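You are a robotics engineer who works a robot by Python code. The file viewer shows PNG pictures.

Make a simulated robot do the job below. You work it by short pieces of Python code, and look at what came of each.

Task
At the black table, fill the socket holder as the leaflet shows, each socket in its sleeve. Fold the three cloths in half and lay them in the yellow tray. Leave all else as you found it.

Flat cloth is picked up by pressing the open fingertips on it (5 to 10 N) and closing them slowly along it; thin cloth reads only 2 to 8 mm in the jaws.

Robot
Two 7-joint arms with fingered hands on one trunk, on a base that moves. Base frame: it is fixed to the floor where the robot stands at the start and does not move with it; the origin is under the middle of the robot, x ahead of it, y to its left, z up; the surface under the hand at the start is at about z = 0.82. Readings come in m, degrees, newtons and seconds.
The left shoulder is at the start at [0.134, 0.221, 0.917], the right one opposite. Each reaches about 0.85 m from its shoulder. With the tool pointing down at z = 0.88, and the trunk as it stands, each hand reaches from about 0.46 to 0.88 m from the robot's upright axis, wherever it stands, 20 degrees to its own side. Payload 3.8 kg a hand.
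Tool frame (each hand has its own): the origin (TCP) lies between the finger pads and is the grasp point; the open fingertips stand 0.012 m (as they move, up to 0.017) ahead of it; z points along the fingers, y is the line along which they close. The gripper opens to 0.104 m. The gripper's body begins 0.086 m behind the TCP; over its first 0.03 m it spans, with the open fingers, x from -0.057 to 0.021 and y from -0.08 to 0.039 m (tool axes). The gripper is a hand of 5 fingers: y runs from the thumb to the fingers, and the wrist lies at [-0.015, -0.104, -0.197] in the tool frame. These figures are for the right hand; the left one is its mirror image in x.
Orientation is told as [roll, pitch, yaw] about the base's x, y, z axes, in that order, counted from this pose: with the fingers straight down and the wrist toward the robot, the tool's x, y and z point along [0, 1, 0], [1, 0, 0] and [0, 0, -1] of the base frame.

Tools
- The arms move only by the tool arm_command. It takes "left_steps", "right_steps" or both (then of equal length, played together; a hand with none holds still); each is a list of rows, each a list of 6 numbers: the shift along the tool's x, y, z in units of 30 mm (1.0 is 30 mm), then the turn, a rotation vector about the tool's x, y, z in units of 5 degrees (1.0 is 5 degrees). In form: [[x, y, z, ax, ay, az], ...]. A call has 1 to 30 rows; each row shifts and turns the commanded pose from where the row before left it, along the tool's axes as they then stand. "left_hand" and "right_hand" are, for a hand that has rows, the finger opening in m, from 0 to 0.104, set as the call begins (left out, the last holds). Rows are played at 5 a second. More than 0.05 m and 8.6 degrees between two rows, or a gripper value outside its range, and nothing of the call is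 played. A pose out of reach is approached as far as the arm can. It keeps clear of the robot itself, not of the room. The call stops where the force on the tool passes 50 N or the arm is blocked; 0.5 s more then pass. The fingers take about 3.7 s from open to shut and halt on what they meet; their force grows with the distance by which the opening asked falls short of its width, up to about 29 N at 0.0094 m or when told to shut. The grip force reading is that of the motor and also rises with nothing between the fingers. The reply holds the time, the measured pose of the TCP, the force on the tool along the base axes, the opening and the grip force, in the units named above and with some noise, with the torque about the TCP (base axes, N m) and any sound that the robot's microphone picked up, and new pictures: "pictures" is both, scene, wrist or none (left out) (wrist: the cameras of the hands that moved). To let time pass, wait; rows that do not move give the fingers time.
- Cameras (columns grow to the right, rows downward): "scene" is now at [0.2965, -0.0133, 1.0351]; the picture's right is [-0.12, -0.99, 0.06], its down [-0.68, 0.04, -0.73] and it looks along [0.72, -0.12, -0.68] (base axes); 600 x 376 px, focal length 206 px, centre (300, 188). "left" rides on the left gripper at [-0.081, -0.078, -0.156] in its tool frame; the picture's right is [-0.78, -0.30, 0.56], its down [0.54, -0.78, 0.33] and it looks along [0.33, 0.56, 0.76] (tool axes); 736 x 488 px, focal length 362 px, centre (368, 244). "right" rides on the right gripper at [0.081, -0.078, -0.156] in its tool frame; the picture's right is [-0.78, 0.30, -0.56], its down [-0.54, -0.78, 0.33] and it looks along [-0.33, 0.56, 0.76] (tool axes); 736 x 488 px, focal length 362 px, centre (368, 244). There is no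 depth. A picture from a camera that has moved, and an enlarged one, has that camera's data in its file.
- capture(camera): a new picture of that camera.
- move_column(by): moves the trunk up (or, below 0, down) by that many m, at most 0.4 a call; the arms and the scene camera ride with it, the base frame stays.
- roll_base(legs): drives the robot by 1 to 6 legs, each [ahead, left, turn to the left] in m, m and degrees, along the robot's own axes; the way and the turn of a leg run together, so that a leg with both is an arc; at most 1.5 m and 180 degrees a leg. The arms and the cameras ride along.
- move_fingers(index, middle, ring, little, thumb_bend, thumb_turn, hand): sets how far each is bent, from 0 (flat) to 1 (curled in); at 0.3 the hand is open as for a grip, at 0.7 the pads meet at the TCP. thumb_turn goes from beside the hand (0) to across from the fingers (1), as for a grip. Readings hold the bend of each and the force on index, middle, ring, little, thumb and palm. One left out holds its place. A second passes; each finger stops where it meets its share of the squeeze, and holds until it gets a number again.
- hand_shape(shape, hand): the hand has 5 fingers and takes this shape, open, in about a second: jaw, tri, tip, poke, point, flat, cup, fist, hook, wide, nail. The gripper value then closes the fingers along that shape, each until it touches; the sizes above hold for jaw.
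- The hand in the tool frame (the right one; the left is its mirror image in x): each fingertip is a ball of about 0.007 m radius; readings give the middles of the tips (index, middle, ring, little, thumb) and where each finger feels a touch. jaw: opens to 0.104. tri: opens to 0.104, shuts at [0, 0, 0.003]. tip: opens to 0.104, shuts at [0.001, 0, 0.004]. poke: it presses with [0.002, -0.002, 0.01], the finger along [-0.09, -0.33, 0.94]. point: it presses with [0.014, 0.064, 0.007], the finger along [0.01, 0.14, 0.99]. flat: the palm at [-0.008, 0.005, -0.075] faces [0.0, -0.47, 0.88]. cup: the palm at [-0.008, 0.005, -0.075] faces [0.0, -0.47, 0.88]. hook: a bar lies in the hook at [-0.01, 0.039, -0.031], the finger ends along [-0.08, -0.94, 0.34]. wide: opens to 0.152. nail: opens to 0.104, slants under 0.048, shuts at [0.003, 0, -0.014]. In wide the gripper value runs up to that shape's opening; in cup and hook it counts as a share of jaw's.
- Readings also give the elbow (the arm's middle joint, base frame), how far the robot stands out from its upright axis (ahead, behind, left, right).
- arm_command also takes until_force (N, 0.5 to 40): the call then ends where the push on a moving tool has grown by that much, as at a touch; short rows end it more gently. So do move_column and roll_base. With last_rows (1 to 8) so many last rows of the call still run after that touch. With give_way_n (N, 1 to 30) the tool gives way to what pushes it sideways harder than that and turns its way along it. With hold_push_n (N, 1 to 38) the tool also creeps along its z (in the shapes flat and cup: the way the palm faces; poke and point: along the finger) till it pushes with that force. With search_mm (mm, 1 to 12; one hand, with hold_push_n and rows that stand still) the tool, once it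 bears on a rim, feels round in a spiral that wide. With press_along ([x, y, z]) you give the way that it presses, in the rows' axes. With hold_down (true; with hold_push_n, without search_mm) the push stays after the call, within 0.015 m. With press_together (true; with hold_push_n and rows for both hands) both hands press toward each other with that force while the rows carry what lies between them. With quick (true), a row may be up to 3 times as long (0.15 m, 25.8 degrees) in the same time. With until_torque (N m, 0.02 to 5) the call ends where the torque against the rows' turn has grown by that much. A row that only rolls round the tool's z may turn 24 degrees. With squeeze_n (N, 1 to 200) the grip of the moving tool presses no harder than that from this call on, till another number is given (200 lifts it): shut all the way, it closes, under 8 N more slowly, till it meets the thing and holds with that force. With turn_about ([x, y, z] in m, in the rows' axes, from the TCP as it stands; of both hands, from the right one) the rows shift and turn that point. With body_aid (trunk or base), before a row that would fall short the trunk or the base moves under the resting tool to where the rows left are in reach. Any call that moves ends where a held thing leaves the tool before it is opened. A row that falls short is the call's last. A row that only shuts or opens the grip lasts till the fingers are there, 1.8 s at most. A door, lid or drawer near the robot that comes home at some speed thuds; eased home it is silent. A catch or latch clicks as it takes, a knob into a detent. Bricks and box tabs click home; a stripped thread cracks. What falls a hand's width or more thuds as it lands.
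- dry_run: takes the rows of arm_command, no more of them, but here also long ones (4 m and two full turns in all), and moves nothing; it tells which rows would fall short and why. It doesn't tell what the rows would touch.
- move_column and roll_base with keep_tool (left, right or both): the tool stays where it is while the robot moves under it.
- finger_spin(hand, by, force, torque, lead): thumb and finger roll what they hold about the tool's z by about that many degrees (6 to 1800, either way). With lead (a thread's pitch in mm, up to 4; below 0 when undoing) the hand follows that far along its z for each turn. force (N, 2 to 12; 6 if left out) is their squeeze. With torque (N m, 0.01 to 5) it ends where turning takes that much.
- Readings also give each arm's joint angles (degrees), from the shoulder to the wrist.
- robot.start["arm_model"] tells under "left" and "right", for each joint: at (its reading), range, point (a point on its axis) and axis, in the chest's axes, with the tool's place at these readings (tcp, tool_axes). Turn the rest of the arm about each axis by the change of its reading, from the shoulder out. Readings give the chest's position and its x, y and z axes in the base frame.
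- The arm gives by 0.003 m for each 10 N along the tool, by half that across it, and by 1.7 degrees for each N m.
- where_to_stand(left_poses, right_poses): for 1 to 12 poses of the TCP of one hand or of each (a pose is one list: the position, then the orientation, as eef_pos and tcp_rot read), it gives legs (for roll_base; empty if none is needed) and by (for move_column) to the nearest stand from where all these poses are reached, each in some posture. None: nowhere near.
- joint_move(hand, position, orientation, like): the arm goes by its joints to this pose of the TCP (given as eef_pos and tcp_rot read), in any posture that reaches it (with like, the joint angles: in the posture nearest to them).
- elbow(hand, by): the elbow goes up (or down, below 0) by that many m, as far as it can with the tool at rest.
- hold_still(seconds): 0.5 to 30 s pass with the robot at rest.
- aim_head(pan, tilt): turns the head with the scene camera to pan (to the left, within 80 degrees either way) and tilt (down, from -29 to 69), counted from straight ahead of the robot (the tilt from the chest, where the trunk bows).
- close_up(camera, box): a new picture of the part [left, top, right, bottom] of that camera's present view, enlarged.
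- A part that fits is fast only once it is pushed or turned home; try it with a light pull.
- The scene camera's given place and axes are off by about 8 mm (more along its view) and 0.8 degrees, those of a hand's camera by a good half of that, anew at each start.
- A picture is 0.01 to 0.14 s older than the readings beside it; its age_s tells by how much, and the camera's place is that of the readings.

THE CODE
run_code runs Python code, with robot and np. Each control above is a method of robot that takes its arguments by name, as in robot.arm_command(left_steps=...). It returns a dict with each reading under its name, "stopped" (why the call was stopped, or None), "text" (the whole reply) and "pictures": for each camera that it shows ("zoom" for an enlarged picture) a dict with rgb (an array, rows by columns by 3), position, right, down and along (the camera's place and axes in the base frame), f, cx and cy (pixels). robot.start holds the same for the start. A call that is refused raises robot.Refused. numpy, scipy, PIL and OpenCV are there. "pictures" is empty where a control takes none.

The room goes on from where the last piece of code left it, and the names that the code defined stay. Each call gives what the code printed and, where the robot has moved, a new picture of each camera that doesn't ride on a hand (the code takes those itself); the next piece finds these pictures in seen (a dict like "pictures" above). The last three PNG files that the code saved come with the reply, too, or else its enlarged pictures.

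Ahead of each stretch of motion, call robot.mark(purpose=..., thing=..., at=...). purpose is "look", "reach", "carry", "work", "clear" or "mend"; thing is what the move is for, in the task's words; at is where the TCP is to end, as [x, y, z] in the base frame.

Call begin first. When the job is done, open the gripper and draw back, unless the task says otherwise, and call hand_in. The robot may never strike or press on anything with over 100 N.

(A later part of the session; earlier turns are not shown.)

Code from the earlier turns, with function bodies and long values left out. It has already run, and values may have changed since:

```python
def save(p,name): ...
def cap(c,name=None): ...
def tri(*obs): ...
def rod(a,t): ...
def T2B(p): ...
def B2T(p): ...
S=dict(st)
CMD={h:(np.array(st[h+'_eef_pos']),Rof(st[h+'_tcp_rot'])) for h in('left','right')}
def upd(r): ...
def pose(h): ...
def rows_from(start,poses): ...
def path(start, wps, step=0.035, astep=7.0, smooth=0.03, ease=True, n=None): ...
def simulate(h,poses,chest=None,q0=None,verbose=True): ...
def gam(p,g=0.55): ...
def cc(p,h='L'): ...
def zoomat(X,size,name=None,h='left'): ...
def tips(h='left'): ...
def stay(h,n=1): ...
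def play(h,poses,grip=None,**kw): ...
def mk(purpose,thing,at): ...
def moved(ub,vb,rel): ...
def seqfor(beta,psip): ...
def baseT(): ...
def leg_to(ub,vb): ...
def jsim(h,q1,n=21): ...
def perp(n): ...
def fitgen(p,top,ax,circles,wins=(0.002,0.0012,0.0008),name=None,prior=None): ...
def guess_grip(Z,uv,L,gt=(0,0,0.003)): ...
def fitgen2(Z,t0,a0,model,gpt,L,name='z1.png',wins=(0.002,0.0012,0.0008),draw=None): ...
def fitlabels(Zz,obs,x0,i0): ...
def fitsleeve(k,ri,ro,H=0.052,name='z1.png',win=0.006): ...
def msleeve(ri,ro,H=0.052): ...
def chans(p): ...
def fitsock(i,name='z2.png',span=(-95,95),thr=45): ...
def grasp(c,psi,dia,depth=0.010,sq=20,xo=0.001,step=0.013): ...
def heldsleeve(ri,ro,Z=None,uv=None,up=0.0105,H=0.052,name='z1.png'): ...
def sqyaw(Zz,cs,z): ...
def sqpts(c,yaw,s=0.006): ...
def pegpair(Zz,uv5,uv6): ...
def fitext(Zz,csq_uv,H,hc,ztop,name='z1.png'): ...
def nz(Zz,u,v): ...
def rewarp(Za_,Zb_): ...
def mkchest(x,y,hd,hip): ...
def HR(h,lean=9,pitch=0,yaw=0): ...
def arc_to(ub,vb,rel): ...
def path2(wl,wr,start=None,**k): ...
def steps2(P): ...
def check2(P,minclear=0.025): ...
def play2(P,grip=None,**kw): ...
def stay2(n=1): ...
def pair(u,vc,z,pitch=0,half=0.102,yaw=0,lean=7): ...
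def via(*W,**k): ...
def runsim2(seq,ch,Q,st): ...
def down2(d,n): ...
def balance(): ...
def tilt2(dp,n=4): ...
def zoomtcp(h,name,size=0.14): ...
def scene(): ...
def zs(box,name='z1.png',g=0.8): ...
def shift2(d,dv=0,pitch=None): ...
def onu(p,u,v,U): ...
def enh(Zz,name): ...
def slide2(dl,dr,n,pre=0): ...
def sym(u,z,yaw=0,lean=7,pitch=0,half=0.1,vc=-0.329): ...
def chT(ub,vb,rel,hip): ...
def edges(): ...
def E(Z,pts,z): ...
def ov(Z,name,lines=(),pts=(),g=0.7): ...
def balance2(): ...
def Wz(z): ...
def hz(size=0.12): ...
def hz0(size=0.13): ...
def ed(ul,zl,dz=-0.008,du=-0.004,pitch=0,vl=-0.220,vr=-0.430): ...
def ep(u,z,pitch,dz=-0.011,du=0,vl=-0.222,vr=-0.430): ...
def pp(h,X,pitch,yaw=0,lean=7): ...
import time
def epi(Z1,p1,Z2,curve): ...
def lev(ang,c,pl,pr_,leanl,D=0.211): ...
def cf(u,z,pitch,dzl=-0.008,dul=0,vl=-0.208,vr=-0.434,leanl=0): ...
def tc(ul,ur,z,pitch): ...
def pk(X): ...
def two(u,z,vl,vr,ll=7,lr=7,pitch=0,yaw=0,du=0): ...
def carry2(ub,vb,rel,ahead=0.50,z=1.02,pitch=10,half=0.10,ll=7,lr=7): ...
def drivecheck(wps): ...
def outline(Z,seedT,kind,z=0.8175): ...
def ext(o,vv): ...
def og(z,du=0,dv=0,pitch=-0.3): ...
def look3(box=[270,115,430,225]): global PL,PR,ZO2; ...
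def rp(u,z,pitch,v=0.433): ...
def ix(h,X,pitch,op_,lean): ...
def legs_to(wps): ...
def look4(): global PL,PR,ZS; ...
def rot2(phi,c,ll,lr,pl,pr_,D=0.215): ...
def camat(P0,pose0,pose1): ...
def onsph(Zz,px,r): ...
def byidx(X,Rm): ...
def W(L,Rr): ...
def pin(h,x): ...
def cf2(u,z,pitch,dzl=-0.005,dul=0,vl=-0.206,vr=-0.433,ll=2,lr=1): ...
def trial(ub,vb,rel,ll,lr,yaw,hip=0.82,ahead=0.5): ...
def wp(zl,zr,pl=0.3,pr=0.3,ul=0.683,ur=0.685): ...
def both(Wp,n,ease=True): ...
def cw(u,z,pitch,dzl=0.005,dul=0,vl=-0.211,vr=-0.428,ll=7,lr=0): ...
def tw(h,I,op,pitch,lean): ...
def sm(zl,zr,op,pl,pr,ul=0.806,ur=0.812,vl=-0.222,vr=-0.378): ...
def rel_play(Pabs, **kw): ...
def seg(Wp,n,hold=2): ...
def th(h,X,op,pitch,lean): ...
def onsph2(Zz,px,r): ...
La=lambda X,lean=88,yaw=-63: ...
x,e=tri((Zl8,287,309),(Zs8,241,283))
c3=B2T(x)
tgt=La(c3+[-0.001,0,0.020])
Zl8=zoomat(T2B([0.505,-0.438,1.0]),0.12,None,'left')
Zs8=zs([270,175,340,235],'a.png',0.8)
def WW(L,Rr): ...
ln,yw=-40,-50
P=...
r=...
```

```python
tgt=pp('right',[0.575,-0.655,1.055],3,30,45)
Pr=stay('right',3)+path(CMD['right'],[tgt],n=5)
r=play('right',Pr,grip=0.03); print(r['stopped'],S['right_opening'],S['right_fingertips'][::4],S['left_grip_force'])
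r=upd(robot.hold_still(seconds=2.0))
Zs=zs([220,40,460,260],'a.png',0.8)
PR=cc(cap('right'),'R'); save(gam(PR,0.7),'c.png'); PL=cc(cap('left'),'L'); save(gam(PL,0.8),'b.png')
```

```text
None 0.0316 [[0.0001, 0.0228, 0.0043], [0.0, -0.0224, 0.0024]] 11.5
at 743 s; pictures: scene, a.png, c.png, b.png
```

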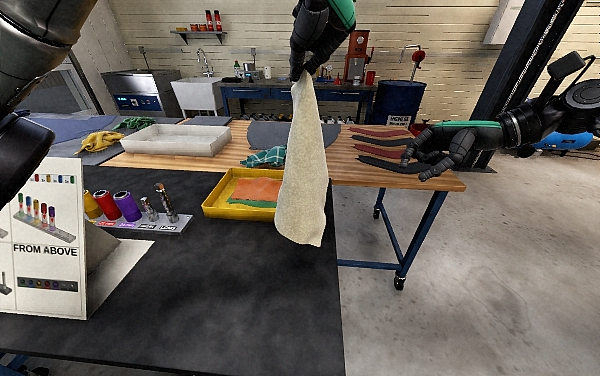

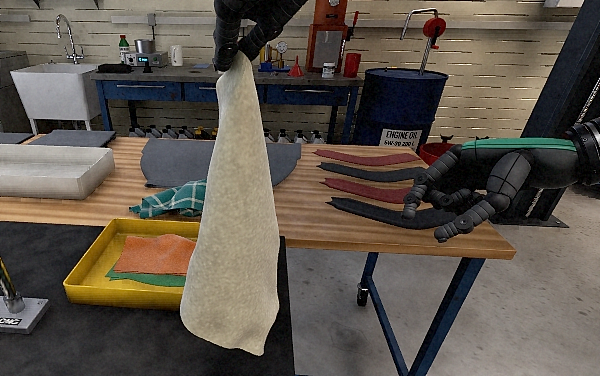

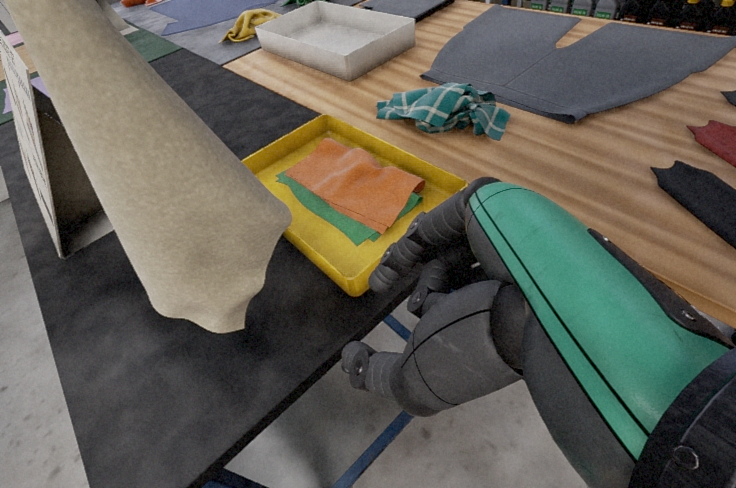

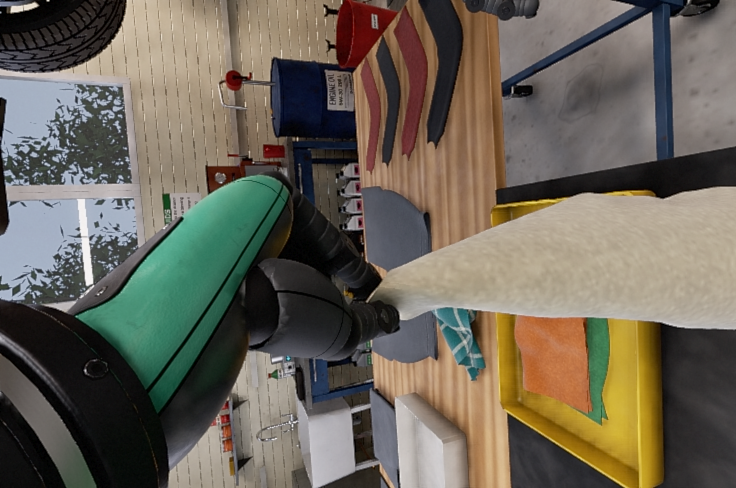

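```python
for X in ([0.56,-0.44,1.215],[0.53,-0.46,1.23],[0.50,-0.48,1.24]):
  for yw,ln,pt in [(-120,-60,0),(-140,-70,0),(-160,-80,0),(-170,-85,0),(-150,-60,0),(-150,-70,20),(-150,-70,-20)]:
    Pl=path(CMD['left'],[pp('left',X,pt/2,(yw-50)/2,(ln-40)/2-8),pp('left',X,pt,yw,ln)],step=0.02)
    print(X,(yw,ln,pt),end=' '); simulate('left',Pl)
print()
for X in ([0.54,-0.50,0.98],[0.57,-0.50,0.98]):
  for yw,ln in [(45,60),(60,60),(70,60),(80,55),(70,45)]:
    Pr=path(CMD['right'],[pp('right',X,0,yw,ln)],step=0.02)
    print(X,(yw,ln),end=' '); simulate('right',Pr)
```

```text
[0.56, -0.44, 1.215] (-120, -60, 0) sim n 12 maxerr 0.0mm 0.0deg min clear 110 at row 11 sphere 25 qend [ 93.  31. -36.  98. 102. -75. -81.]
[0.56, -0.44, 1.215] (-140, -70, 0) sim n 15 maxerr 0.0mm 0.0deg min clear 98 at row 14 sphere 25 qend [  88.   27.  -30.   88.  117.  -80. -108.]
[0.56, -0.44, 1.215] (-160, -80, 0) sim n 18 maxerr 0.0mm 0.0deg min clear 91 at row 15 sphere 23 qend [  88.   19.  -27.   70.  129.  -94. -130.]
[0.56, -0.44, 1.215] (-170, -85, 0) sim n 20 maxerr 0.0mm 0.0deg min clear 88 at row 15 sphere 23 qend [  90.   14.  -27.   58.  134. -104. -138.]
[0.56, -0.44, 1.215] (-150, -60, 0) sim n 16 maxerr 0.0mm 0.0deg min clear 107 at row 11 sphere 25 qend [  97.   19.  -32.   70.  119.  -97. -110.]
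[0.56, -0.44, 1.215] (-150, -70, 20) sim n 16 maxerr 0.0mm 0.0deg min clear 89 at row 13 sphere 23 qend [  84.   20.  -25.   76.  128.  -86. -105.]
[0.56, -0.44, 1.215] (-150, -70, -20) sim n 17 maxerr 0.0mm 0.0deg min clear 108 at row 14 sphere 25 qend [  95.   25.  -34.   82.  115.  -91. -126.]
[0.53, -0.46, 1.23] (-120, -60, 0) sim n 12 maxerr 0.0mm 0.0deg min clear 112 at row 11 sphere 25 qend [ 95.  30. -35. 102. 100. -75. -74.]
[0.53, -0.46, 1.23] (-140, -70, 0) sim n 15 maxerr 0.0mm 0.0deg min clear 98 at row 14 sphere 25 qend [  88.   27.  -29.   94.  115.  -78. -101.]
[0.53, -0.46, 1.23] (-160, -80, 0) sim n 18 maxerr 0.0mm 0.0deg min clear 92 at row 14 sphere 25 qend [  86.   19.  -26.   79.  128.  -90. -124.]
[0.53, -0.46, 1.23] (-170, -85, 0) sim n 20 maxerr 0.0mm 0.0deg min clear 90 at row 14 sphere 25 qend [  87.   14.  -25.   69.  134.  -98. -132.]
[0.53, -0.46, 1.23] (-150, -60, 0) sim n 16 maxerr 0.0mm 0.0deg min clear 108 at row 12 sphere 25 qend [  96.   19.  -30.   77.  119.  -95. -104.]
[0.53, -0.46, 1.23] (-150, -70, 20) sim n 16 maxerr 0.0mm 0.0deg min clear 90 at row 12 sphere 25 qend [ 83.  20. -24.  84. 126. -82. -99.]
[0.53, -0.46, 1.23] (-150, -70, -20) sim n 17 maxerr 0.0mm 0.0deg min clear 109 at row 14 sphere 25 qend [  95.   24.  -33.   88.  114.  -90. -120.]
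[0.5, -0.48, 1.24] (-120, -60, 0) sim n 12 maxerr 0.0mm 0.0deg min clear 113 at row 11 sphere 25 qend [ 96.  28. -34. 106.  97. -76. -67.]
[0.5, -0.48, 1.24] (-140, -70, 0) sim n 15 maxerr 0.0mm 0.0deg min clear 98 at row 14 sphere 25 qend [ 88.  25. -28. 100. 113. -77. -95.]
[0.5, -0.48, 1.24] (-160, -80, 0) sim n 18 maxerr 0.0mm 0.0deg min clear 92 at row 14 sphere 25 qend [  84.   18.  -25.   87.  127.  -86. -118.]
[0.5, -0.48, 1.24] (-170, -85, 0) sim n 20 maxerr 0.0mm 0.0deg min clear 90 at row 15 sphere 25 qend [  85.   14.  -24.   78.  133.  -94. -127.]
[0.5, -0.48, 1.24] (-150, -60, 0) sim n 16 maxerr 0.0mm 0.0deg min clear 109 at row 12 sphere 25 qend [ 95.  18. -29.  84. 118. -93. -98.]
[0.5, -0.48, 1.24] (-150, -70, 20) sim n 16 maxerr 0.0mm 0.0deg min clear 90 at row 12 sphere 25 qend [ 82.  19. -23.  91. 124. -78. -94.]
[0.5, -0.48, 1.24] (-150, -70, -20) sim n 17 maxerr 0.0mm 0.0deg min clear 109 at row 14 sphere 25 qend [  95.   23.  -31.   94.  113.  -88. -113.]

[0.54, -0.5, 0.98] (45, 60) sim n 11 maxerr 0.0mm 0.0deg min clear 424 at row 10 sphere 0 qend [  75.   49.  -57.   92.  -52.   62. -171.]
[0.54, -0.5, 0.98] (60, 60) sim n 11 maxerr 1.5mm 0.3deg min clear 411 at row 10 sphere 0 qend [  59.   12.  -11.   76.  -89.  106. -171.]
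[0.54, -0.5, 0.98] (70, 60) sim n 11 maxerr 34.4mm 1.1deg min clear 395 at row 10 sphere 2 qend [  62.    9.  -11.   75.  -87.  114. -171.]
[0.54, -0.5, 0.98] (80, 55) sim n 11 maxerr 75.8mm 1.9deg min clear 371 at row 10 sphere 2 qend [  65.   12.  -20.   80.  -78.  114. -171.]
[0.54, -0.5, 0.98] (70, 45) sim n 11 maxerr 31.0mm 8.4deg min clear 418 at row 10 sphere 2 qend [  60.   15.  -13.   85.  -90.  110. -171.]
[0.57, -0.5, 0.98] (45, 60) sim n 10 maxerr 0.0mm 0.0deg min clear 431 at row 9 sphere 0 qend [  72.   42.  -49.   83.  -58.   69. -171.]
[0.57, -0.5, 0.98] (60, 60) sim n 10 maxerr 16.1mm 2.9deg min clear 423 at row 9 sphere 0 qend [  62.   11.   -9.   72.  -91.  107. -171.]
[0.57, -0.5, 0.98] (70, 60) sim n 10 maxerr 58.0mm 2.6deg min clear 394 at row 9 sphere 2 qend [  65.    9.  -11.   72.  -87.  114. -171.]
[0.57, -0.5, 0.98] (80, 55) sim n 10 maxerr 100.0mm 5.6deg min clear 370 at row 9 sphere 2 qend [  68.   12.  -20.   78.  -78.  114. -171.]
[0.57, -0.5, 0.98] (70, 45) sim n 10 maxerr 45.9mm 12.8deg min clear 440 at row 9 sphere 0 qend [  62.   17.  -11.   81.  -91.  109. -171.]
at 743 s; pictures: none, as the robot has not moved
```

```python
P=path2([pp('left',[0.545,-0.45,1.225],0,-105,-64),pp('left',[0.53,-0.46,1.235],0,-162,-75)],[pp('right',[0.585,-0.645,1.04],2,35,50),pp('right',[0.595,-0.635,1.025],0,38,55)],step=0.02,astep=5.5)
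print(len(P['left']))
if check2(P):
    mk('mend','white cloth',P['left'][-1][0])
    r=play2(P); print(r['stopped'])
    r=upd(robot.hold_still(seconds=1.5))
    Zs=zs([220,20,460,260],'a.png',0.8)
    PR=cc(cap('right'),'R'); save(gam(PR,0.7),'c.png'); PL=cc(cap('left'),'L'); save(gam(PL,0.8),'b.png')
```

```text
23
sim n 23 maxerr 0.0mm 0.0deg min clear 97 at row 17 sphere 25 qend [  91.   17.  -27.   73.  127.  -96. -121.]
sim n 23 maxerr 0.0mm 0.0deg min clear 567 at row 22 sphere 0 qend [  69.   50.  -33.   79.  -62.   83. -171.]
['every row is in reach']
left T [ 0.5288 -0.4569  1.236 ] miss [-0.1 -0.6 -0. ] F [0.2, 0.3, 0.3] open 0.0 grip 12.3 ff [0.0, 0.1, 0.1, 0.0, 0.0, 0.0] q [91, 16, -26, 73, 127, -96, -121]
right T [ 0.5964 -0.6376  1.0272] miss [-0.6  0.1 -0.1] F [0.2, 0.3, 0.5] open 0.0316 grip 0.0 ff [0.0, 0.0, 0.0, 0.0, 0.1, 0.0] q [72, 53, -39, 79, -58, 80, -172]
None
at 752 s; pictures: scene, a.png, c.png, b.png
```

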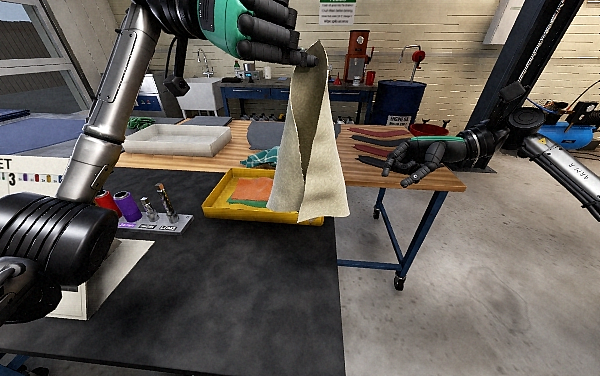

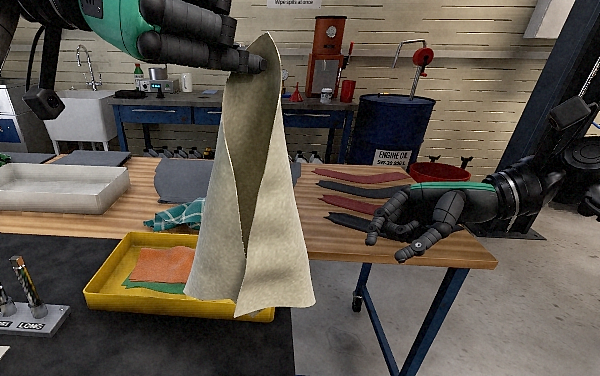

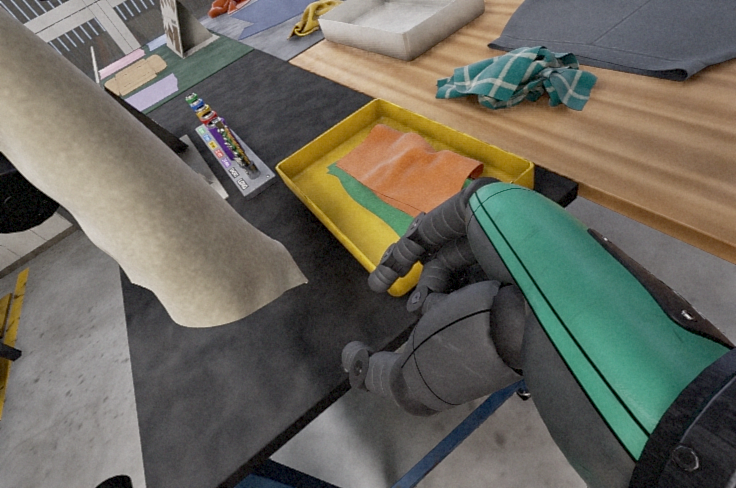

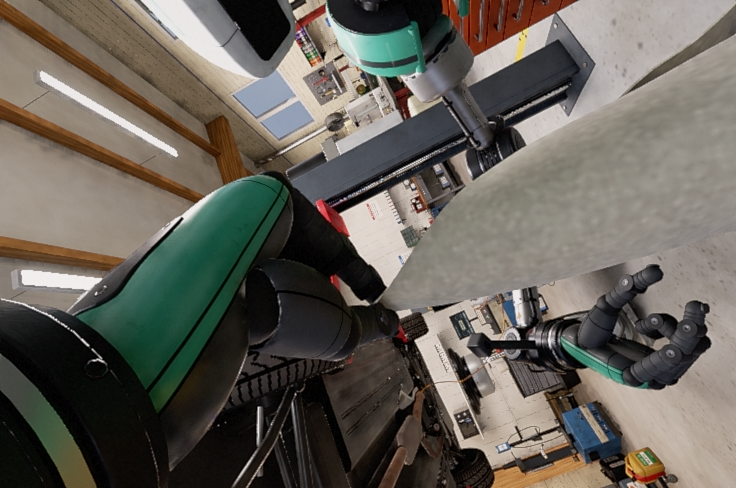

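```python
apex=pin('left',pose('left')); print(B2T(apex))
Zs9=zs([255,130,360,235],'a.png',0.7)
Zs10=zs([270,30,350,130],'b.png',0.7)
ZR=zoomat(T2B([0.51,-0.48,0.98]),0.25,None,'right'); save(gam(ZR,0.7),'c.png')
print('C2',onsph2(Zs,(234,318),0.247)[1])
for p,r_ in [((275,308),0.25),((314,305),0.26),((183,293),0.255),((205,301),0.25),((235,299),0.246)]: print(p,onsph2(Zs,p,r_))
print(B2T(Zs['position']))
```

```text
[ 0.5299 -0.4605  1.2348]
C2 [0.483, -0.443, 0.993]
(275, 308) [[0.284, -0.472, 1.189], [0.51, -0.49, 0.987]]
(314, 305) [[0.273, -0.479, 1.201], [0.52, -0.537, 0.987]]
(183, 293) [[0.278, -0.45, 1.198], [0.52, -0.377, 0.994]]
(205, 301) [[0.284, -0.454, 1.191], [0.51, -0.406, 0.992]]
(235, 299) [[0.288, -0.461, 1.188], [0.519, -0.441, 0.99]]
[ 0.22   -0.4671  1.2467]
at 752 s; pictures: a.png, b.png, c.png
```

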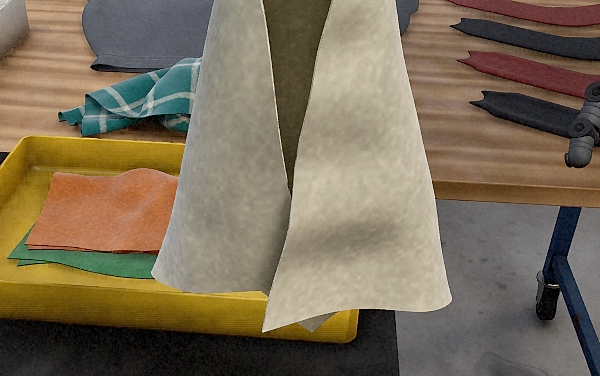

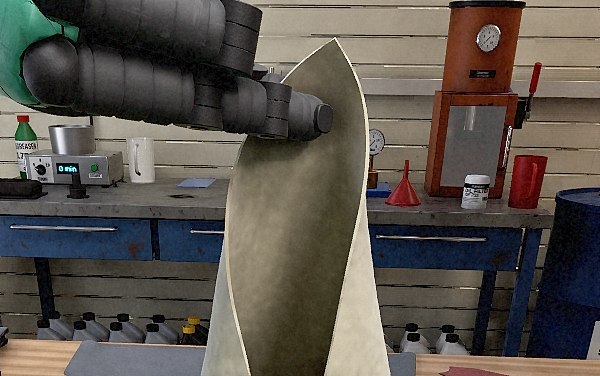

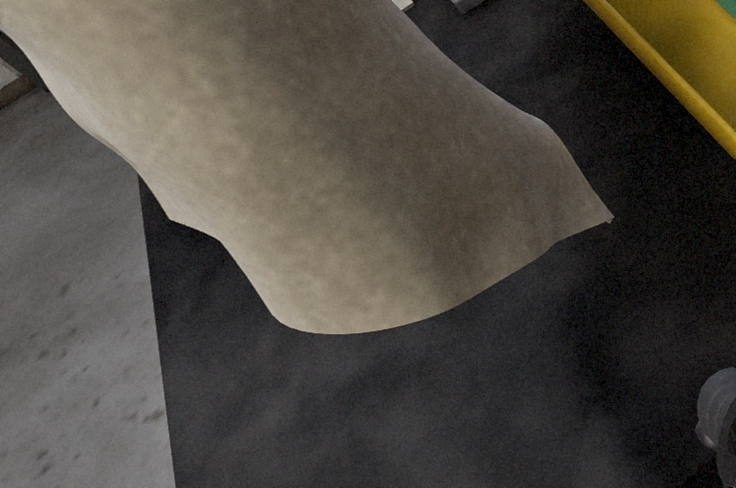

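```python
x,e=tri((Zs9,263,332),(ZR,170,218)); print('C2',B2T(x),e,np.linalg.norm(x-apex))
P=path2([pp('left',[0.545,-0.46,1.235],8,-118,-95)],[pp('right',[0.55,-0.62,1.05],0,15,55),pp('right',[0.505,-0.575,1.07],0,-2,55)],step=0.012,astep=4.0)
print(len(P['left']))
o=simulate('left',P['left'],verbose=False); print(np.round(B2T(o[-1][5]),3),np.round(B2T(P['left'][-1][0]+P['left'][-1][1]@[-0.081,-0.078,-0.156]),3),np.round(B2T(P['right'][-1][0]+P['right'][-1][1]@[0.081,-0.078,-0.156]),3))
if check2(P):
    mk('mend','white cloth',P['right'][-1][0])
    r=play2(P); print(r['stopped'])
    r=upd(robot.hold_still(seconds=1.0))
    Zs=zs([220,20,460,260],'a.png',0.8)
    PR=cc(cap('right'),'R'); save(gam(PR,0.7),'c.png')
```

```text
C2 [ 0.4648 -0.4439  1.0108] [0.0003, 0.0003] 0.23389831108790668
14
[ 0.288 -0.101  0.968] [ 0.441 -0.332  1.13 ] [ 0.424 -0.657  1.228]
sim n 14 maxerr 0.0mm 0.0deg min clear 84 at row 8 sphere 25 qend [ 67.  32. -25. 121.  85. -42. -89.]
sim n 14 maxerr 0.0mm 0.0deg min clear 523 at row 13 sphere 4 qend [ 65.  85. -36. 136. -93.  43. -98.]
['every row is in reach']
left T [ 0.5413 -0.4581  1.2345] miss [-0.2  0.1 -0.2] F [0.3, 0.2, 1.0] open 0.0 grip 12.5 ff [0.0, 0.1, 0.1, 0.0, 0.0, 0.0] q [67, 34, -26, 121, 85, -40, -89]
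right T [ 0.5051 -0.5784  1.0718] miss [ 0.2 -0.2 -0.5] F [0.0, 0.0, 0.3] open 0.0316 grip 0.0 ff [0.0, 0.0, 0.0, 0.0, 0.0, 0.0] q [64, 86, -35, 136, -93, 42, -98]
None
at 757 s; pictures: scene, a.png, c.png
```

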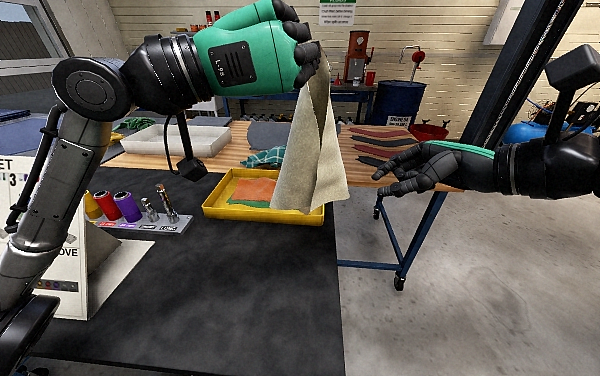

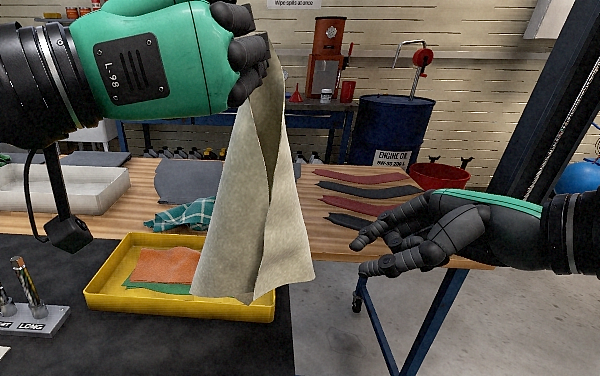

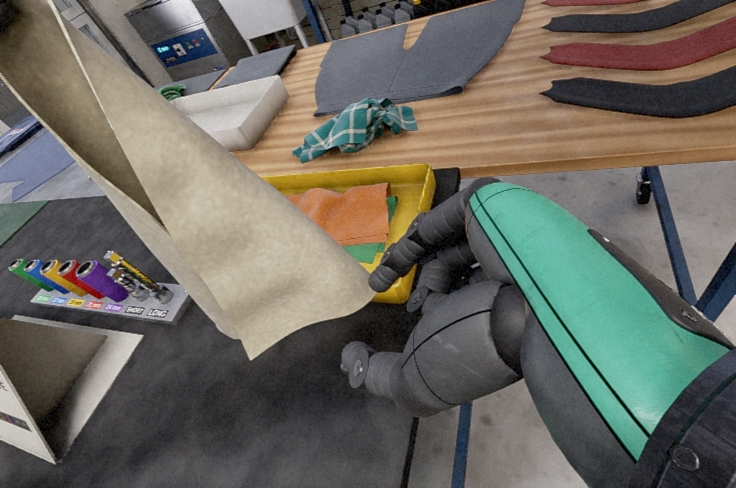

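```python
apex=pin('left',pose('left'))
Zs9=zs([265,60,365,225],'a.png',0.7)
ZR=zoomat(T2B([0.51,-0.475,1.06]),0.24,None,'right'); save(gam(ZR,0.7),'c.png')
```

```text
at 757 s; pictures: a.png, c.png
```

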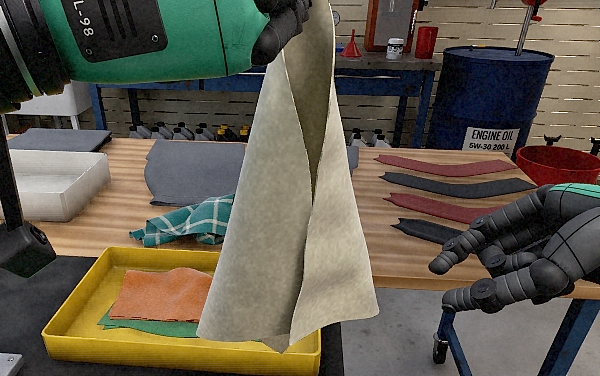

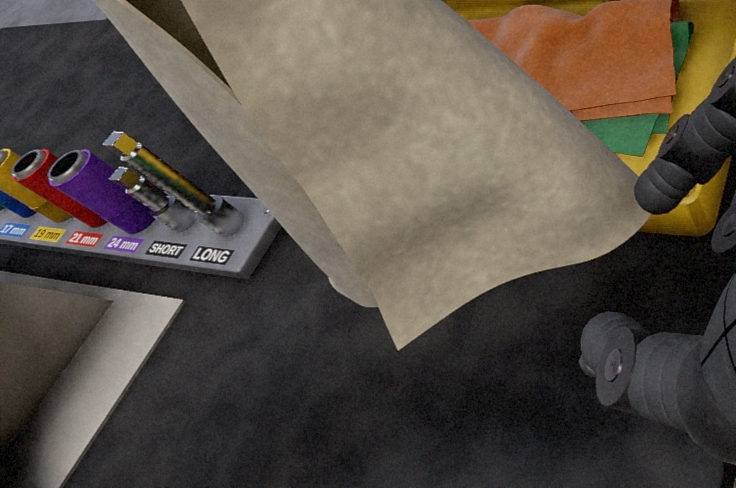

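```python
x,e=tri((Zs9,289,345),(ZR,398,350)); print('C2',B2T(x),e,np.linalg.norm(x-apex))
eB=[(289,345),(297,305),(305,265),(309,230),(314,195),(322,150),(329,105),(333,50),(335,10)]
eA=[(283,48),(290,85),(298,120),(307,160),(312,195),(311,215)]
for p in [(372,295),(335,235),(290,170),(240,103),(205,45)]: print('edge C2',epi(ZR,p,Zs9,eB))
for p in [(232,88),(190,52),(150,17)]: print('edge C4',epi(ZR,p,Zs9,eA))
for p in [(100,130),(60,85),(20,45)]: print('edge C4 full',epi(PR,p,Zs9,eA))
botB=[(289,345),(320,327),(345,319),(365,318),(379,313)]
for p in [(450,318),(510,283),(590,259),(645,220)]: print('bottom C2',epi(ZR,p,Zs9,botB))
botA=[(196,337),(225,341),(262,340),(288,333)]
for p in [(330,280),(350,300),(375,307)]: print('bottom C4',epi(ZR,p,Zs9,botA))
for p,r_ in [((288,333),0.240),((262,340),0.243),((225,341),0.248)]: print(p,onsph2(Zs9,p,r_)[1])
```

```text
C2 [ 0.4924 -0.464   1.0137] [0.0004, 0.0004] 0.2273973017565523
edge C2 (0.0001, array([ 0.5008, -0.4677,  1.0409]), array([296., 311.]))
edge C2 (0.0002, array([ 0.5069, -0.4718,  1.071 ]), array([304., 272.]))
edge C2 (0.0002, array([ 0.5125, -0.4737,  1.0989]), array([309., 234.]))
edge C2 (0.0001, array([ 0.5165, -0.4758,  1.1247]), array([314., 196.]))
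edge C2 (0.0002, array([ 0.5207, -0.4779,  1.1423]), array([319., 169.]))
edge C4 (0.0001, array([ 0.519 , -0.4739,  1.1279]), array([311., 190.]))
edge C4 (0.0001, array([ 0.52  , -0.4713,  1.1413]), array([308., 170.]))
edge C4 (0.0, array([ 0.5211, -0.4685,  1.1528]), array([305., 152.]))
edge C4 full (0.0001, array([ 0.5406, -0.4599,  1.178 ]), array([294., 103.]))
edge C4 full (0.0002, array([ 0.5459, -0.4538,  1.1998]), array([286.,  65.]))
edge C4 full (0.0042, array([ 0.5464, -0.4517,  1.2135]), array([283.,  48.]))
bottom C2 (0.0, array([ 0.5007, -0.494 ,  1.0301]), array([330., 324.]))
bottom C2 (0.0, array([ 0.5204, -0.5038,  1.0189]), array([341., 320.]))
bottom C2 (0.0, array([ 0.5358, -0.5283,  1.0126]), array([369., 317.]))
bottom C2 (0.0, array([ 0.567 , -0.5332,  0.9887]), array([367., 317.]))
bottom C4 (0.0001, array([ 0.525 , -0.387 ,  0.9888]), array([200., 338.]))
bottom C4 (0.0001, array([ 0.5146, -0.4116,  0.9956]), array([226., 341.]))
bottom C4 (0.0001, array([ 0.5115, -0.4312,  1.0002]), array([249., 340.]))
(288, 333) [0.53, -0.462, 0.995]
(262, 340) [0.52, -0.441, 0.994]
(225, 341) [0.517, -0.41, 0.994]
at 757 s; pictures: none, as the robot has not moved
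```

```python
Ra=lambda X,lean=100,yaw=-15,pitch=0: pp('right',X,pitch,yaw,lean)
for du in (0,0.03,0.06):
  for lean,yaw in [(100,-15),(100,-5),(90,-15),(110,-15)]:
    Pr=path(CMD['right'],[Ra([0.505+du,-0.565,0.985],lean,yaw),Ra([0.525+du,-0.47,0.975],lean,yaw),Ra([0.525+du,-0.47,1.006],lean,yaw)],step=0.012,astep=4)
    print(du,lean,yaw,end=' '); o=simulate('right',Pr); d=robot.dry_run(right_steps=rows_from(CMD['right'],Pr))
    print('    elbow',np.round(B2T(o[-1][5]),3),min(round(x[5][2],3) for x in o),[l for l in d['text'].split('\n') if 'fingertips at' not in l])
print(B2T(S['right_elbow']))
```

```text
0 100 -15 sim n 24 maxerr 171.7mm 2.6deg min clear 513 at row 6 sphere 4 qend [ 148.  116. -146.  143. -163.    1.  -33.]
    elbow [ 0.085 -0.981  0.995] 0.986 ['every row is in reach']
0 100 -5 sim n 24 maxerr 9.9mm 0.1deg min clear 417 at row 23 sphere 4 qend [ 119.   57. -136.  130.  -61.  -48. -120.]
    elbow [ 0.315 -0.924  1.126] 1.06 ['every row is in reach']
0 90 -15 sim n 22 maxerr 141.1mm 2.3deg min clear 512 at row 5 sphere 4 qend [ 152.  103. -146.  143. -163.   12.  -28.]
    elbow [ 0.134 -0.995  1.04 ] 1.01 ['every row is in reach']
0 110 -15 sim n 27 maxerr 202.8mm 2.9deg min clear 515 at row 6 sphere 4 qend [ 145.  126. -146.  143. -163.   -8.  -33.]
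    elbow [ 0.046 -0.962  0.969] 0.969 ['every row is in reach']
0.03 100 -15 sim n 24 maxerr 178.9mm 2.6deg min clear 514 at row 6 sphere 4 qend [ 150.  114. -146.  143. -163.    3.  -31.]
    elbow [ 0.094 -0.983  0.999] 0.987 ['every row is in reach']
0.03 100 -5 sim n 24 maxerr 1.9mm 0.0deg min clear 418 at row 23 sphere 4 qend [  26.   45.  -31.  124. -162.    8.  -55.]
    elbow [ 0.217 -0.895  0.89 ] 0.886 ['every row is in reach']
0.03 90 -15 sim n 22 maxerr 146.6mm 2.3deg min clear 512 at row 5 sphere 4 qend [ 153.  101. -146.  143. -163.   13.  -27.]
    elbow [ 0.141 -0.996  1.046] 1.014 ['every row is in reach']
0.03 110 -15 sim n 27 maxerr 211.2mm 3.0deg min clear 515 at row 6 sphere 4 qend [ 147.  124. -146.  143. -163.   -6.  -31.]
    elbow [ 0.056 -0.965  0.969] 0.967 ['every row is in reach']
0.06 100 -15 sim n 24 maxerr 0.0mm 0.0deg min clear 412 at row 23 sphere 4 qend [  20.   28.  -23.  123. -163.   18.  -71.]
    elbow [ 0.196 -0.826  0.836] 0.835 ['every row is in reach']
0.06 100 -5 sim n 24 maxerr 0.1mm 0.0deg min clear 421 at row 23 sphere 4 qend [  29.   40.  -29.  118. -129.   10.  -90.]
    elbow [ 0.229 -0.873  0.877] 0.877 ['every row is in reach']
0.06 90 -15 sim n 22 maxerr 0.0mm 0.0deg min clear 412 at row 21 sphere 4 qend [  26.   35.  -26.  126. -162.   29.  -68.]
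    elbow [ 0.222 -0.856  0.862] 0.859 ['every row is in reach']
0.06 110 -15 sim n 27 maxerr 0.1mm 0.0deg min clear 411 at row 26 sphere 4 qend [  17.   22.  -22.  118. -163.    7.  -71.]
    elbow [ 0.18  -0.8    0.822] 0.821 ['every row is in reach']
[ 0.1926 -0.9911  1.0879]
at 757 s; pictures: scene
```

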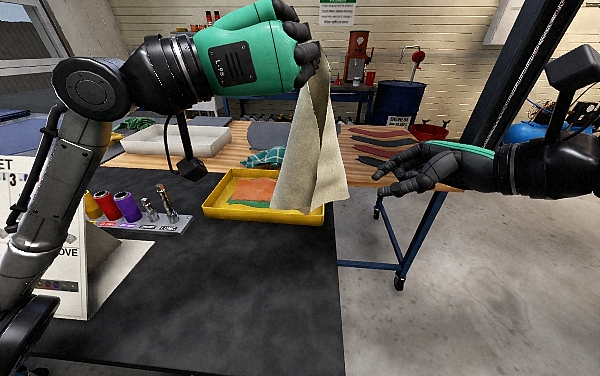

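```python
for ua,yl in [(0.60,-85),(0.58,-85),(0.60,-92)]:
    th_=yl+118; Rz=rod([0,0,1],np.radians(th_)); A0=np.array([0.545,-0.46,0]); A1=np.array([ua,-0.47,0.01])
    mp=lambda X: A1+Rz@(np.array(X)-A0)
    Pl=path(CMD['left'],[pp('left',[ua,-0.47,1.245],8,yl,-95)],step=0.012,astep=4)
    o=simulate('left',Pl); print('   L elbow',np.round(B2T(o[-1][5]),3))
    for lean,yaw in [(100,-15),(95,-10)]:
        Pr=path(CMD['right'],[Ra(mp([0.50,-0.57,0.985]),lean,yaw+th_),Ra(mp([0.525,-0.47,0.975]),lean,yaw+th_),Ra(mp([0.525,-0.47,1.006]),lean,yaw+th_)],step=0.012,astep=4)
        print(ua,yl,lean,yaw+th_,end=' '); o=simulate('right',Pr); print('     elbow',np.round(B2T(o[-1][5]),3),[np.round(x[4]).astype(int).tolist() for x in o[::6]])
```

```text
sim n 10 maxerr 0.0mm 0.0deg min clear 83 at row 4 sphere 25 qend [ 73.  16. -37. 121.  19. -59. -51.]
   L elbow [ 0.335 -0.177  0.978]
0.6 -85 100 18 sim n 25 maxerr 0.0mm 0.0deg min clear 445 at row 24 sphere 1 qend [  44.   44.  -34.   99.  -40.   33. -165.]
     elbow [ 0.276 -0.883  0.918] [[63, 86, -36, 135, -91, 39, -100], [45, 74, -33, 115, -49, 28, -149], [41, 49, -28, 91, -34, 46, -170], [40, 43, -31, 94, -37, 40, -170], [44, 44, -34, 99, -40, 33, -165]]
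0.6 -85 95 23 sim n 25 maxerr 0.0mm 0.0deg min clear 443 at row 24 sphere 1 qend [  49.   44.  -37.   95.  -43.   41. -163.]
     elbow [ 0.292 -0.881  0.931] [[63, 86, -36, 135, -91, 40, -101], [48, 71, -34, 112, -51, 34, -149], [47, 48, -31, 86, -38, 53, -169], [46, 43, -34, 90, -40, 46, -169], [49, 44, -37, 95, -43, 41, -163]]
sim n 10 maxerr 0.0mm 0.0deg min clear 83 at row 4 sphere 25 qend [ 73.  17. -37. 125.  19. -62. -49.]
   L elbow [ 0.333 -0.174  0.978]
0.58 -85 100 18 sim n 25 maxerr 0.0mm 0.0deg min clear 439 at row 24 sphere 1 qend [  40.   46.  -33.  104.  -40.   31. -165.]
     elbow [ 0.263 -0.894  0.918] [[63, 86, -36, 135, -91, 39, -100], [45, 77, -34, 117, -45, 26, -152], [37, 52, -26, 96, -32, 44, -171], [36, 45, -29, 99, -37, 38, -170], [40, 46, -33, 104, -40, 31, -165]]
0.58 -85 95 23 sim n 25 maxerr 0.0mm 0.0deg min clear 438 at row 24 sphere 1 qend [  47.   47.  -37.  100.  -40.   38. -164.]
     elbow [ 0.28  -0.896  0.936] [[63, 86, -36, 135, -91, 40, -100], [47, 74, -34, 114, -48, 32, -151], [44, 52, -31, 91, -35, 50, -170], [44, 47, -34, 95, -38, 43, -170], [47, 47, -37, 100, -40, 38, -164]]
sim n 8 maxerr 0.0mm 0.0deg min clear 83 at row 4 sphere 25 qend [ 73.  20. -35. 120.  31. -53. -56.]
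   L elbow [ 0.328 -0.158  0.978]
0.6 -92 100 11 sim n 25 maxerr 0.0mm 0.0deg min clear 448 at row 24 sphere 1 qend [  40.   47.  -35.  106.  -42.   22. -164.]
     elbow [ 0.261 -0.897  0.92 ] [[63, 86, -36, 135, -92, 39, -99], [44, 78, -34, 119, -46, 21, -150], [33, 53, -24, 100, -34, 35, -171], [35, 46, -29, 102, -39, 29, -170], [40, 47, -35, 106, -42, 22, -164]]
0.6 -92 95 16 sim n 24 maxerr 0.0mm 0.0deg min clear 447 at row 23 sphere 1 qend [  47.   49.  -39.  103.  -42.   29. -162.]
     elbow [ 0.277 -0.9    0.938] [[63, 86, -36, 135, -91, 39, -100], [45, 74, -34, 115, -47, 28, -151], [40, 52, -29, 95, -35, 41, -170], [42, 48, -35, 99, -40, 33, -168]]
at 757 s; pictures: none, as the robot has not moved
```

```python
P=path2([pp('left',[0.60,-0.47,1.245],8,-85,-95)],[Ra([0.56,-0.615,1.03],78,8),Ra([0.615,-0.595,0.99],98,18)],step=0.012,astep=4.0)
print(len(P['left']))
if check2(P):
    mk('mend','white cloth',T2B([0.59,-0.49,1.015]))
    r=play2(P); print(r['stopped'])
    r=upd(robot.hold_still(seconds=1.0))
    Zs9=zs([270,120,365,215],'a.png',0.7)
    PR=cc(cap('right'),'R'); save(gam(PR,0.7),'b.png')
    ZR=zoomat(T2B([0.585,-0.49,1.01]),0.16,None,'right'); save(gam(ZR,0.7),'c.png')
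```

```text
14
sim n 14 maxerr 0.0mm 0.0deg min clear 83 at row 6 sphere 25 qend [ 73.  16. -37. 121.  19. -59. -51.]
sim n 14 maxerr 0.0mm 0.0deg min clear 526 at row 0 sphere 4 qend [  40.   47.  -25.   87.  -35.   51. -171.]
['every row is in reach']
left T [ 0.5962 -0.4699  1.2449] miss [0.2 0.5 0.2] F [0.1, 0.0, 0.6] open 0.0 grip 11.7 ff [0.0, 0.0, 0.1, 0.0, 0.0, 0.0] q [74, 17, -38, 121, 19, -59, -50]
right T [ 0.6156 -0.5983  0.99  ] miss [-0.5  0.6  0.6] F [0.3, 0.1, 0.3] open 0.0316 grip 0.0 ff [0.0, 0.0, 0.0, 0.0, 0.0, 0.0] q [41, 48, -26, 87, -33, 51, -172]
None
at 761 s; pictures: scene, a.png, b.png, c.png
```

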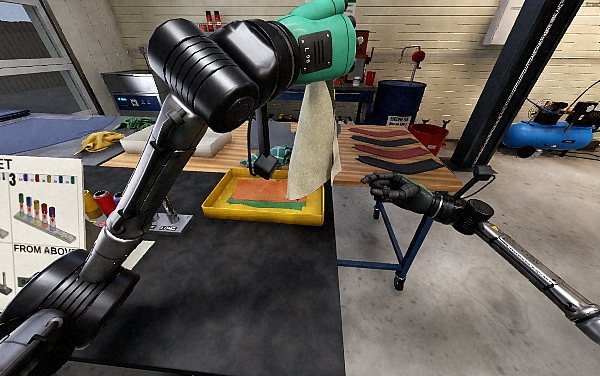

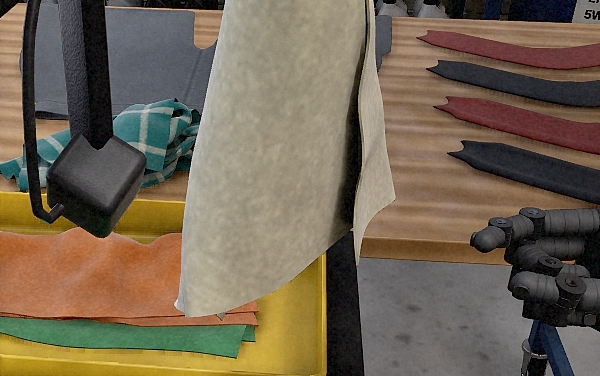

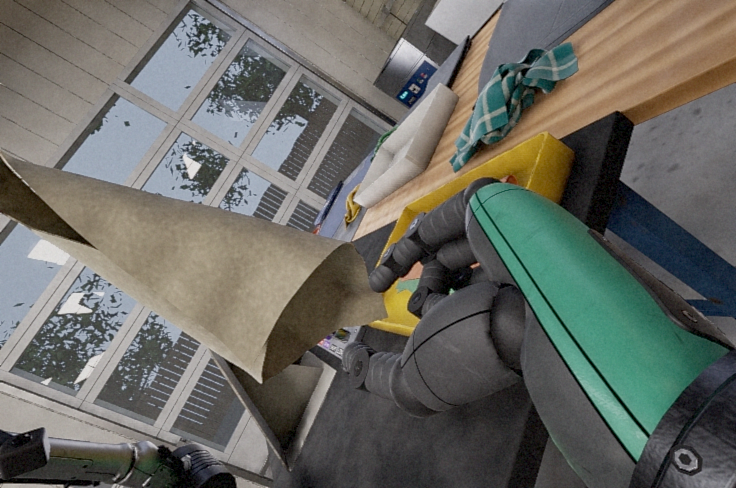

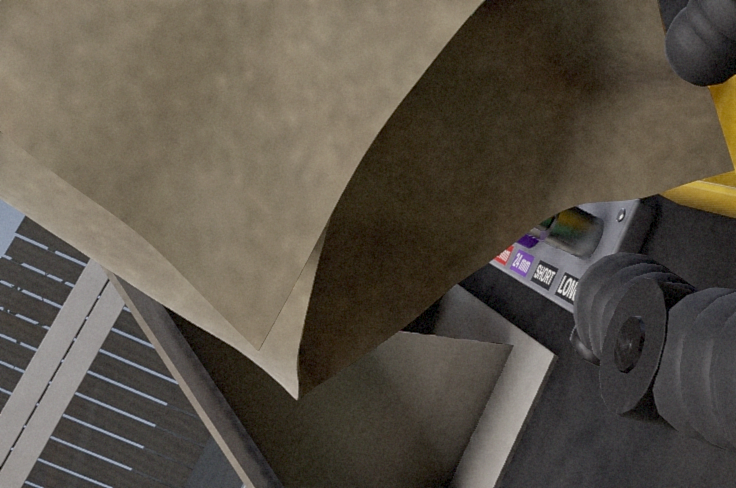

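```python
apex=pin('left',pose('left')); print(B2T(apex))
x,e=tri((Zs9,357,258),(ZR,261,349)); print('C2',B2T(x),e,np.linalg.norm(x-apex))
botB=[(357,258),(364,235),(376,211),(395,197)]
for p in [(300,272),(335,205),(385,125),(440,55),(484,2)]: print('bottom C2',epi(ZR,p,Zs9,botB))
botA=[(190,317),(240,305),(280,283),(315,255),(352,228)]
for p in [(298,395),(301,340),(310,290),(324,235)]: print('bottom C4',epi(ZR,p,Zs9,botA))
x,e=tri((Zs9,221,320),(ZR,733,172)); print('C1',B2T(x),e,np.linalg.norm(x-apex))
Zs11=zs([315,140,355,195],'a.png',0.6)
ZR2=zoomat(T2B([0.59,-0.51,1.03]),0.07,None,'right'); save(gam(ZR2,0.55),'c.png')
```

```text
[ 0.6    -0.4694  1.2451]
C2 [ 0.5601 -0.5036  1.0237] [0.0017, 0.0017] 0.22755900887654884
bottom C2 (0.0001, array([ 0.5754, -0.5059,  1.0228]), array([360., 247.]))
bottom C2 (0.0001, array([ 0.5899, -0.5093,  1.0231]), array([366., 232.]))
bottom C2 (0.0, array([ 0.6081, -0.5147,  1.0223]), array([374., 216.]))
bottom C2 (0.0, array([ 0.6248, -0.5218,  1.0199]), array([384., 205.]))
bottom C2 (0.0001, array([ 0.6373, -0.5282,  1.0176]), array([393., 198.]))
bottom C4 (0.0, array([ 0.5427, -0.4355,  1.0019]), array([218., 310.]))
bottom C4 (0.0, array([ 0.559 , -0.4682,  1.0117]), array([285., 279.]))
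bottom C4 (0.0, array([ 0.5706, -0.48  ,  1.0164]), array([309., 260.]))
bottom C4 (0.0, array([ 0.583 , -0.4929,  1.0207]), array([334., 241.]))
C1 [ 0.6431 -0.428   0.9173] [0.0005, 0.0005] 0.33328558635274624
at 761 s; pictures: a.png, c.png
```

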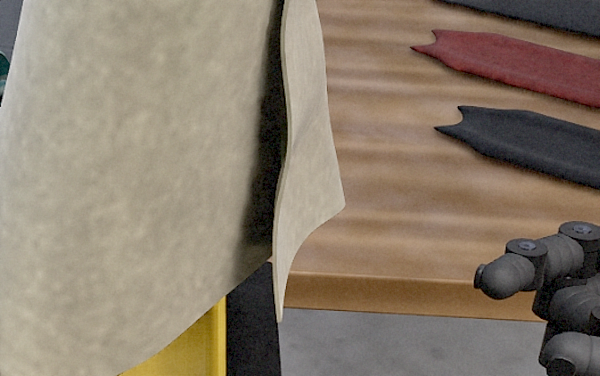

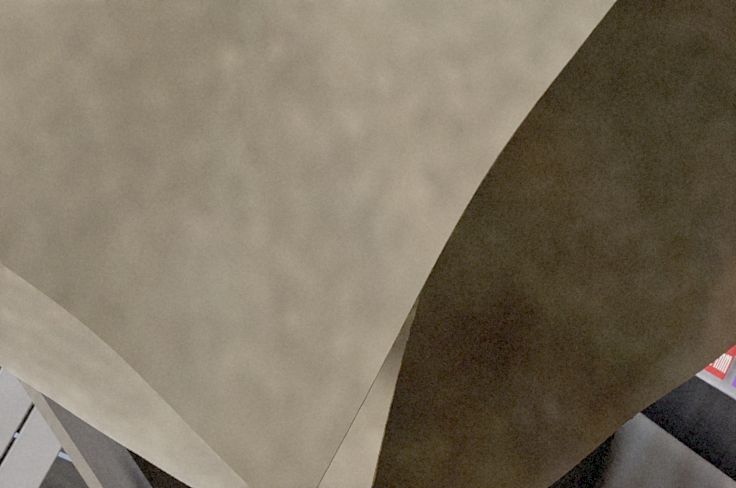

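```python
Pl=path(CMD['left'],[pp('left',[0.60,-0.47,1.245],-10,-85,-58)],step=0.012,astep=4)
o=simulate('left',Pl); d=robot.dry_run(left_steps=rows_from(CMD['left'],Pl)); print([l for l in d['text'].split('\n') if 'fingertips at' not in l])
if 'every row' in d['text']:
    r=play('left',Pl+[Pl[-1]]*4); print(r['stopped'])
    time.sleep(1.0)
    Zs9=zs([270,90,365,215],'a.png',0.7)
    PR=cc(cap('right'),'R'); save(gam(PR,0.7),'b.png')
    ZR=zoomat(T2B([0.585,-0.49,1.02]),0.18,None,'right'); save(gam(ZR,0.6),'c.png')
```

```text
sim n 12 maxerr 0.0mm 0.0deg min clear 98 at row 0 sphere 25 qend [100.   6. -34.  92.  51. -96. -53.]
['every row is in reach']
None
at 764 s; pictures: scene, a.png, b.png, c.png
```

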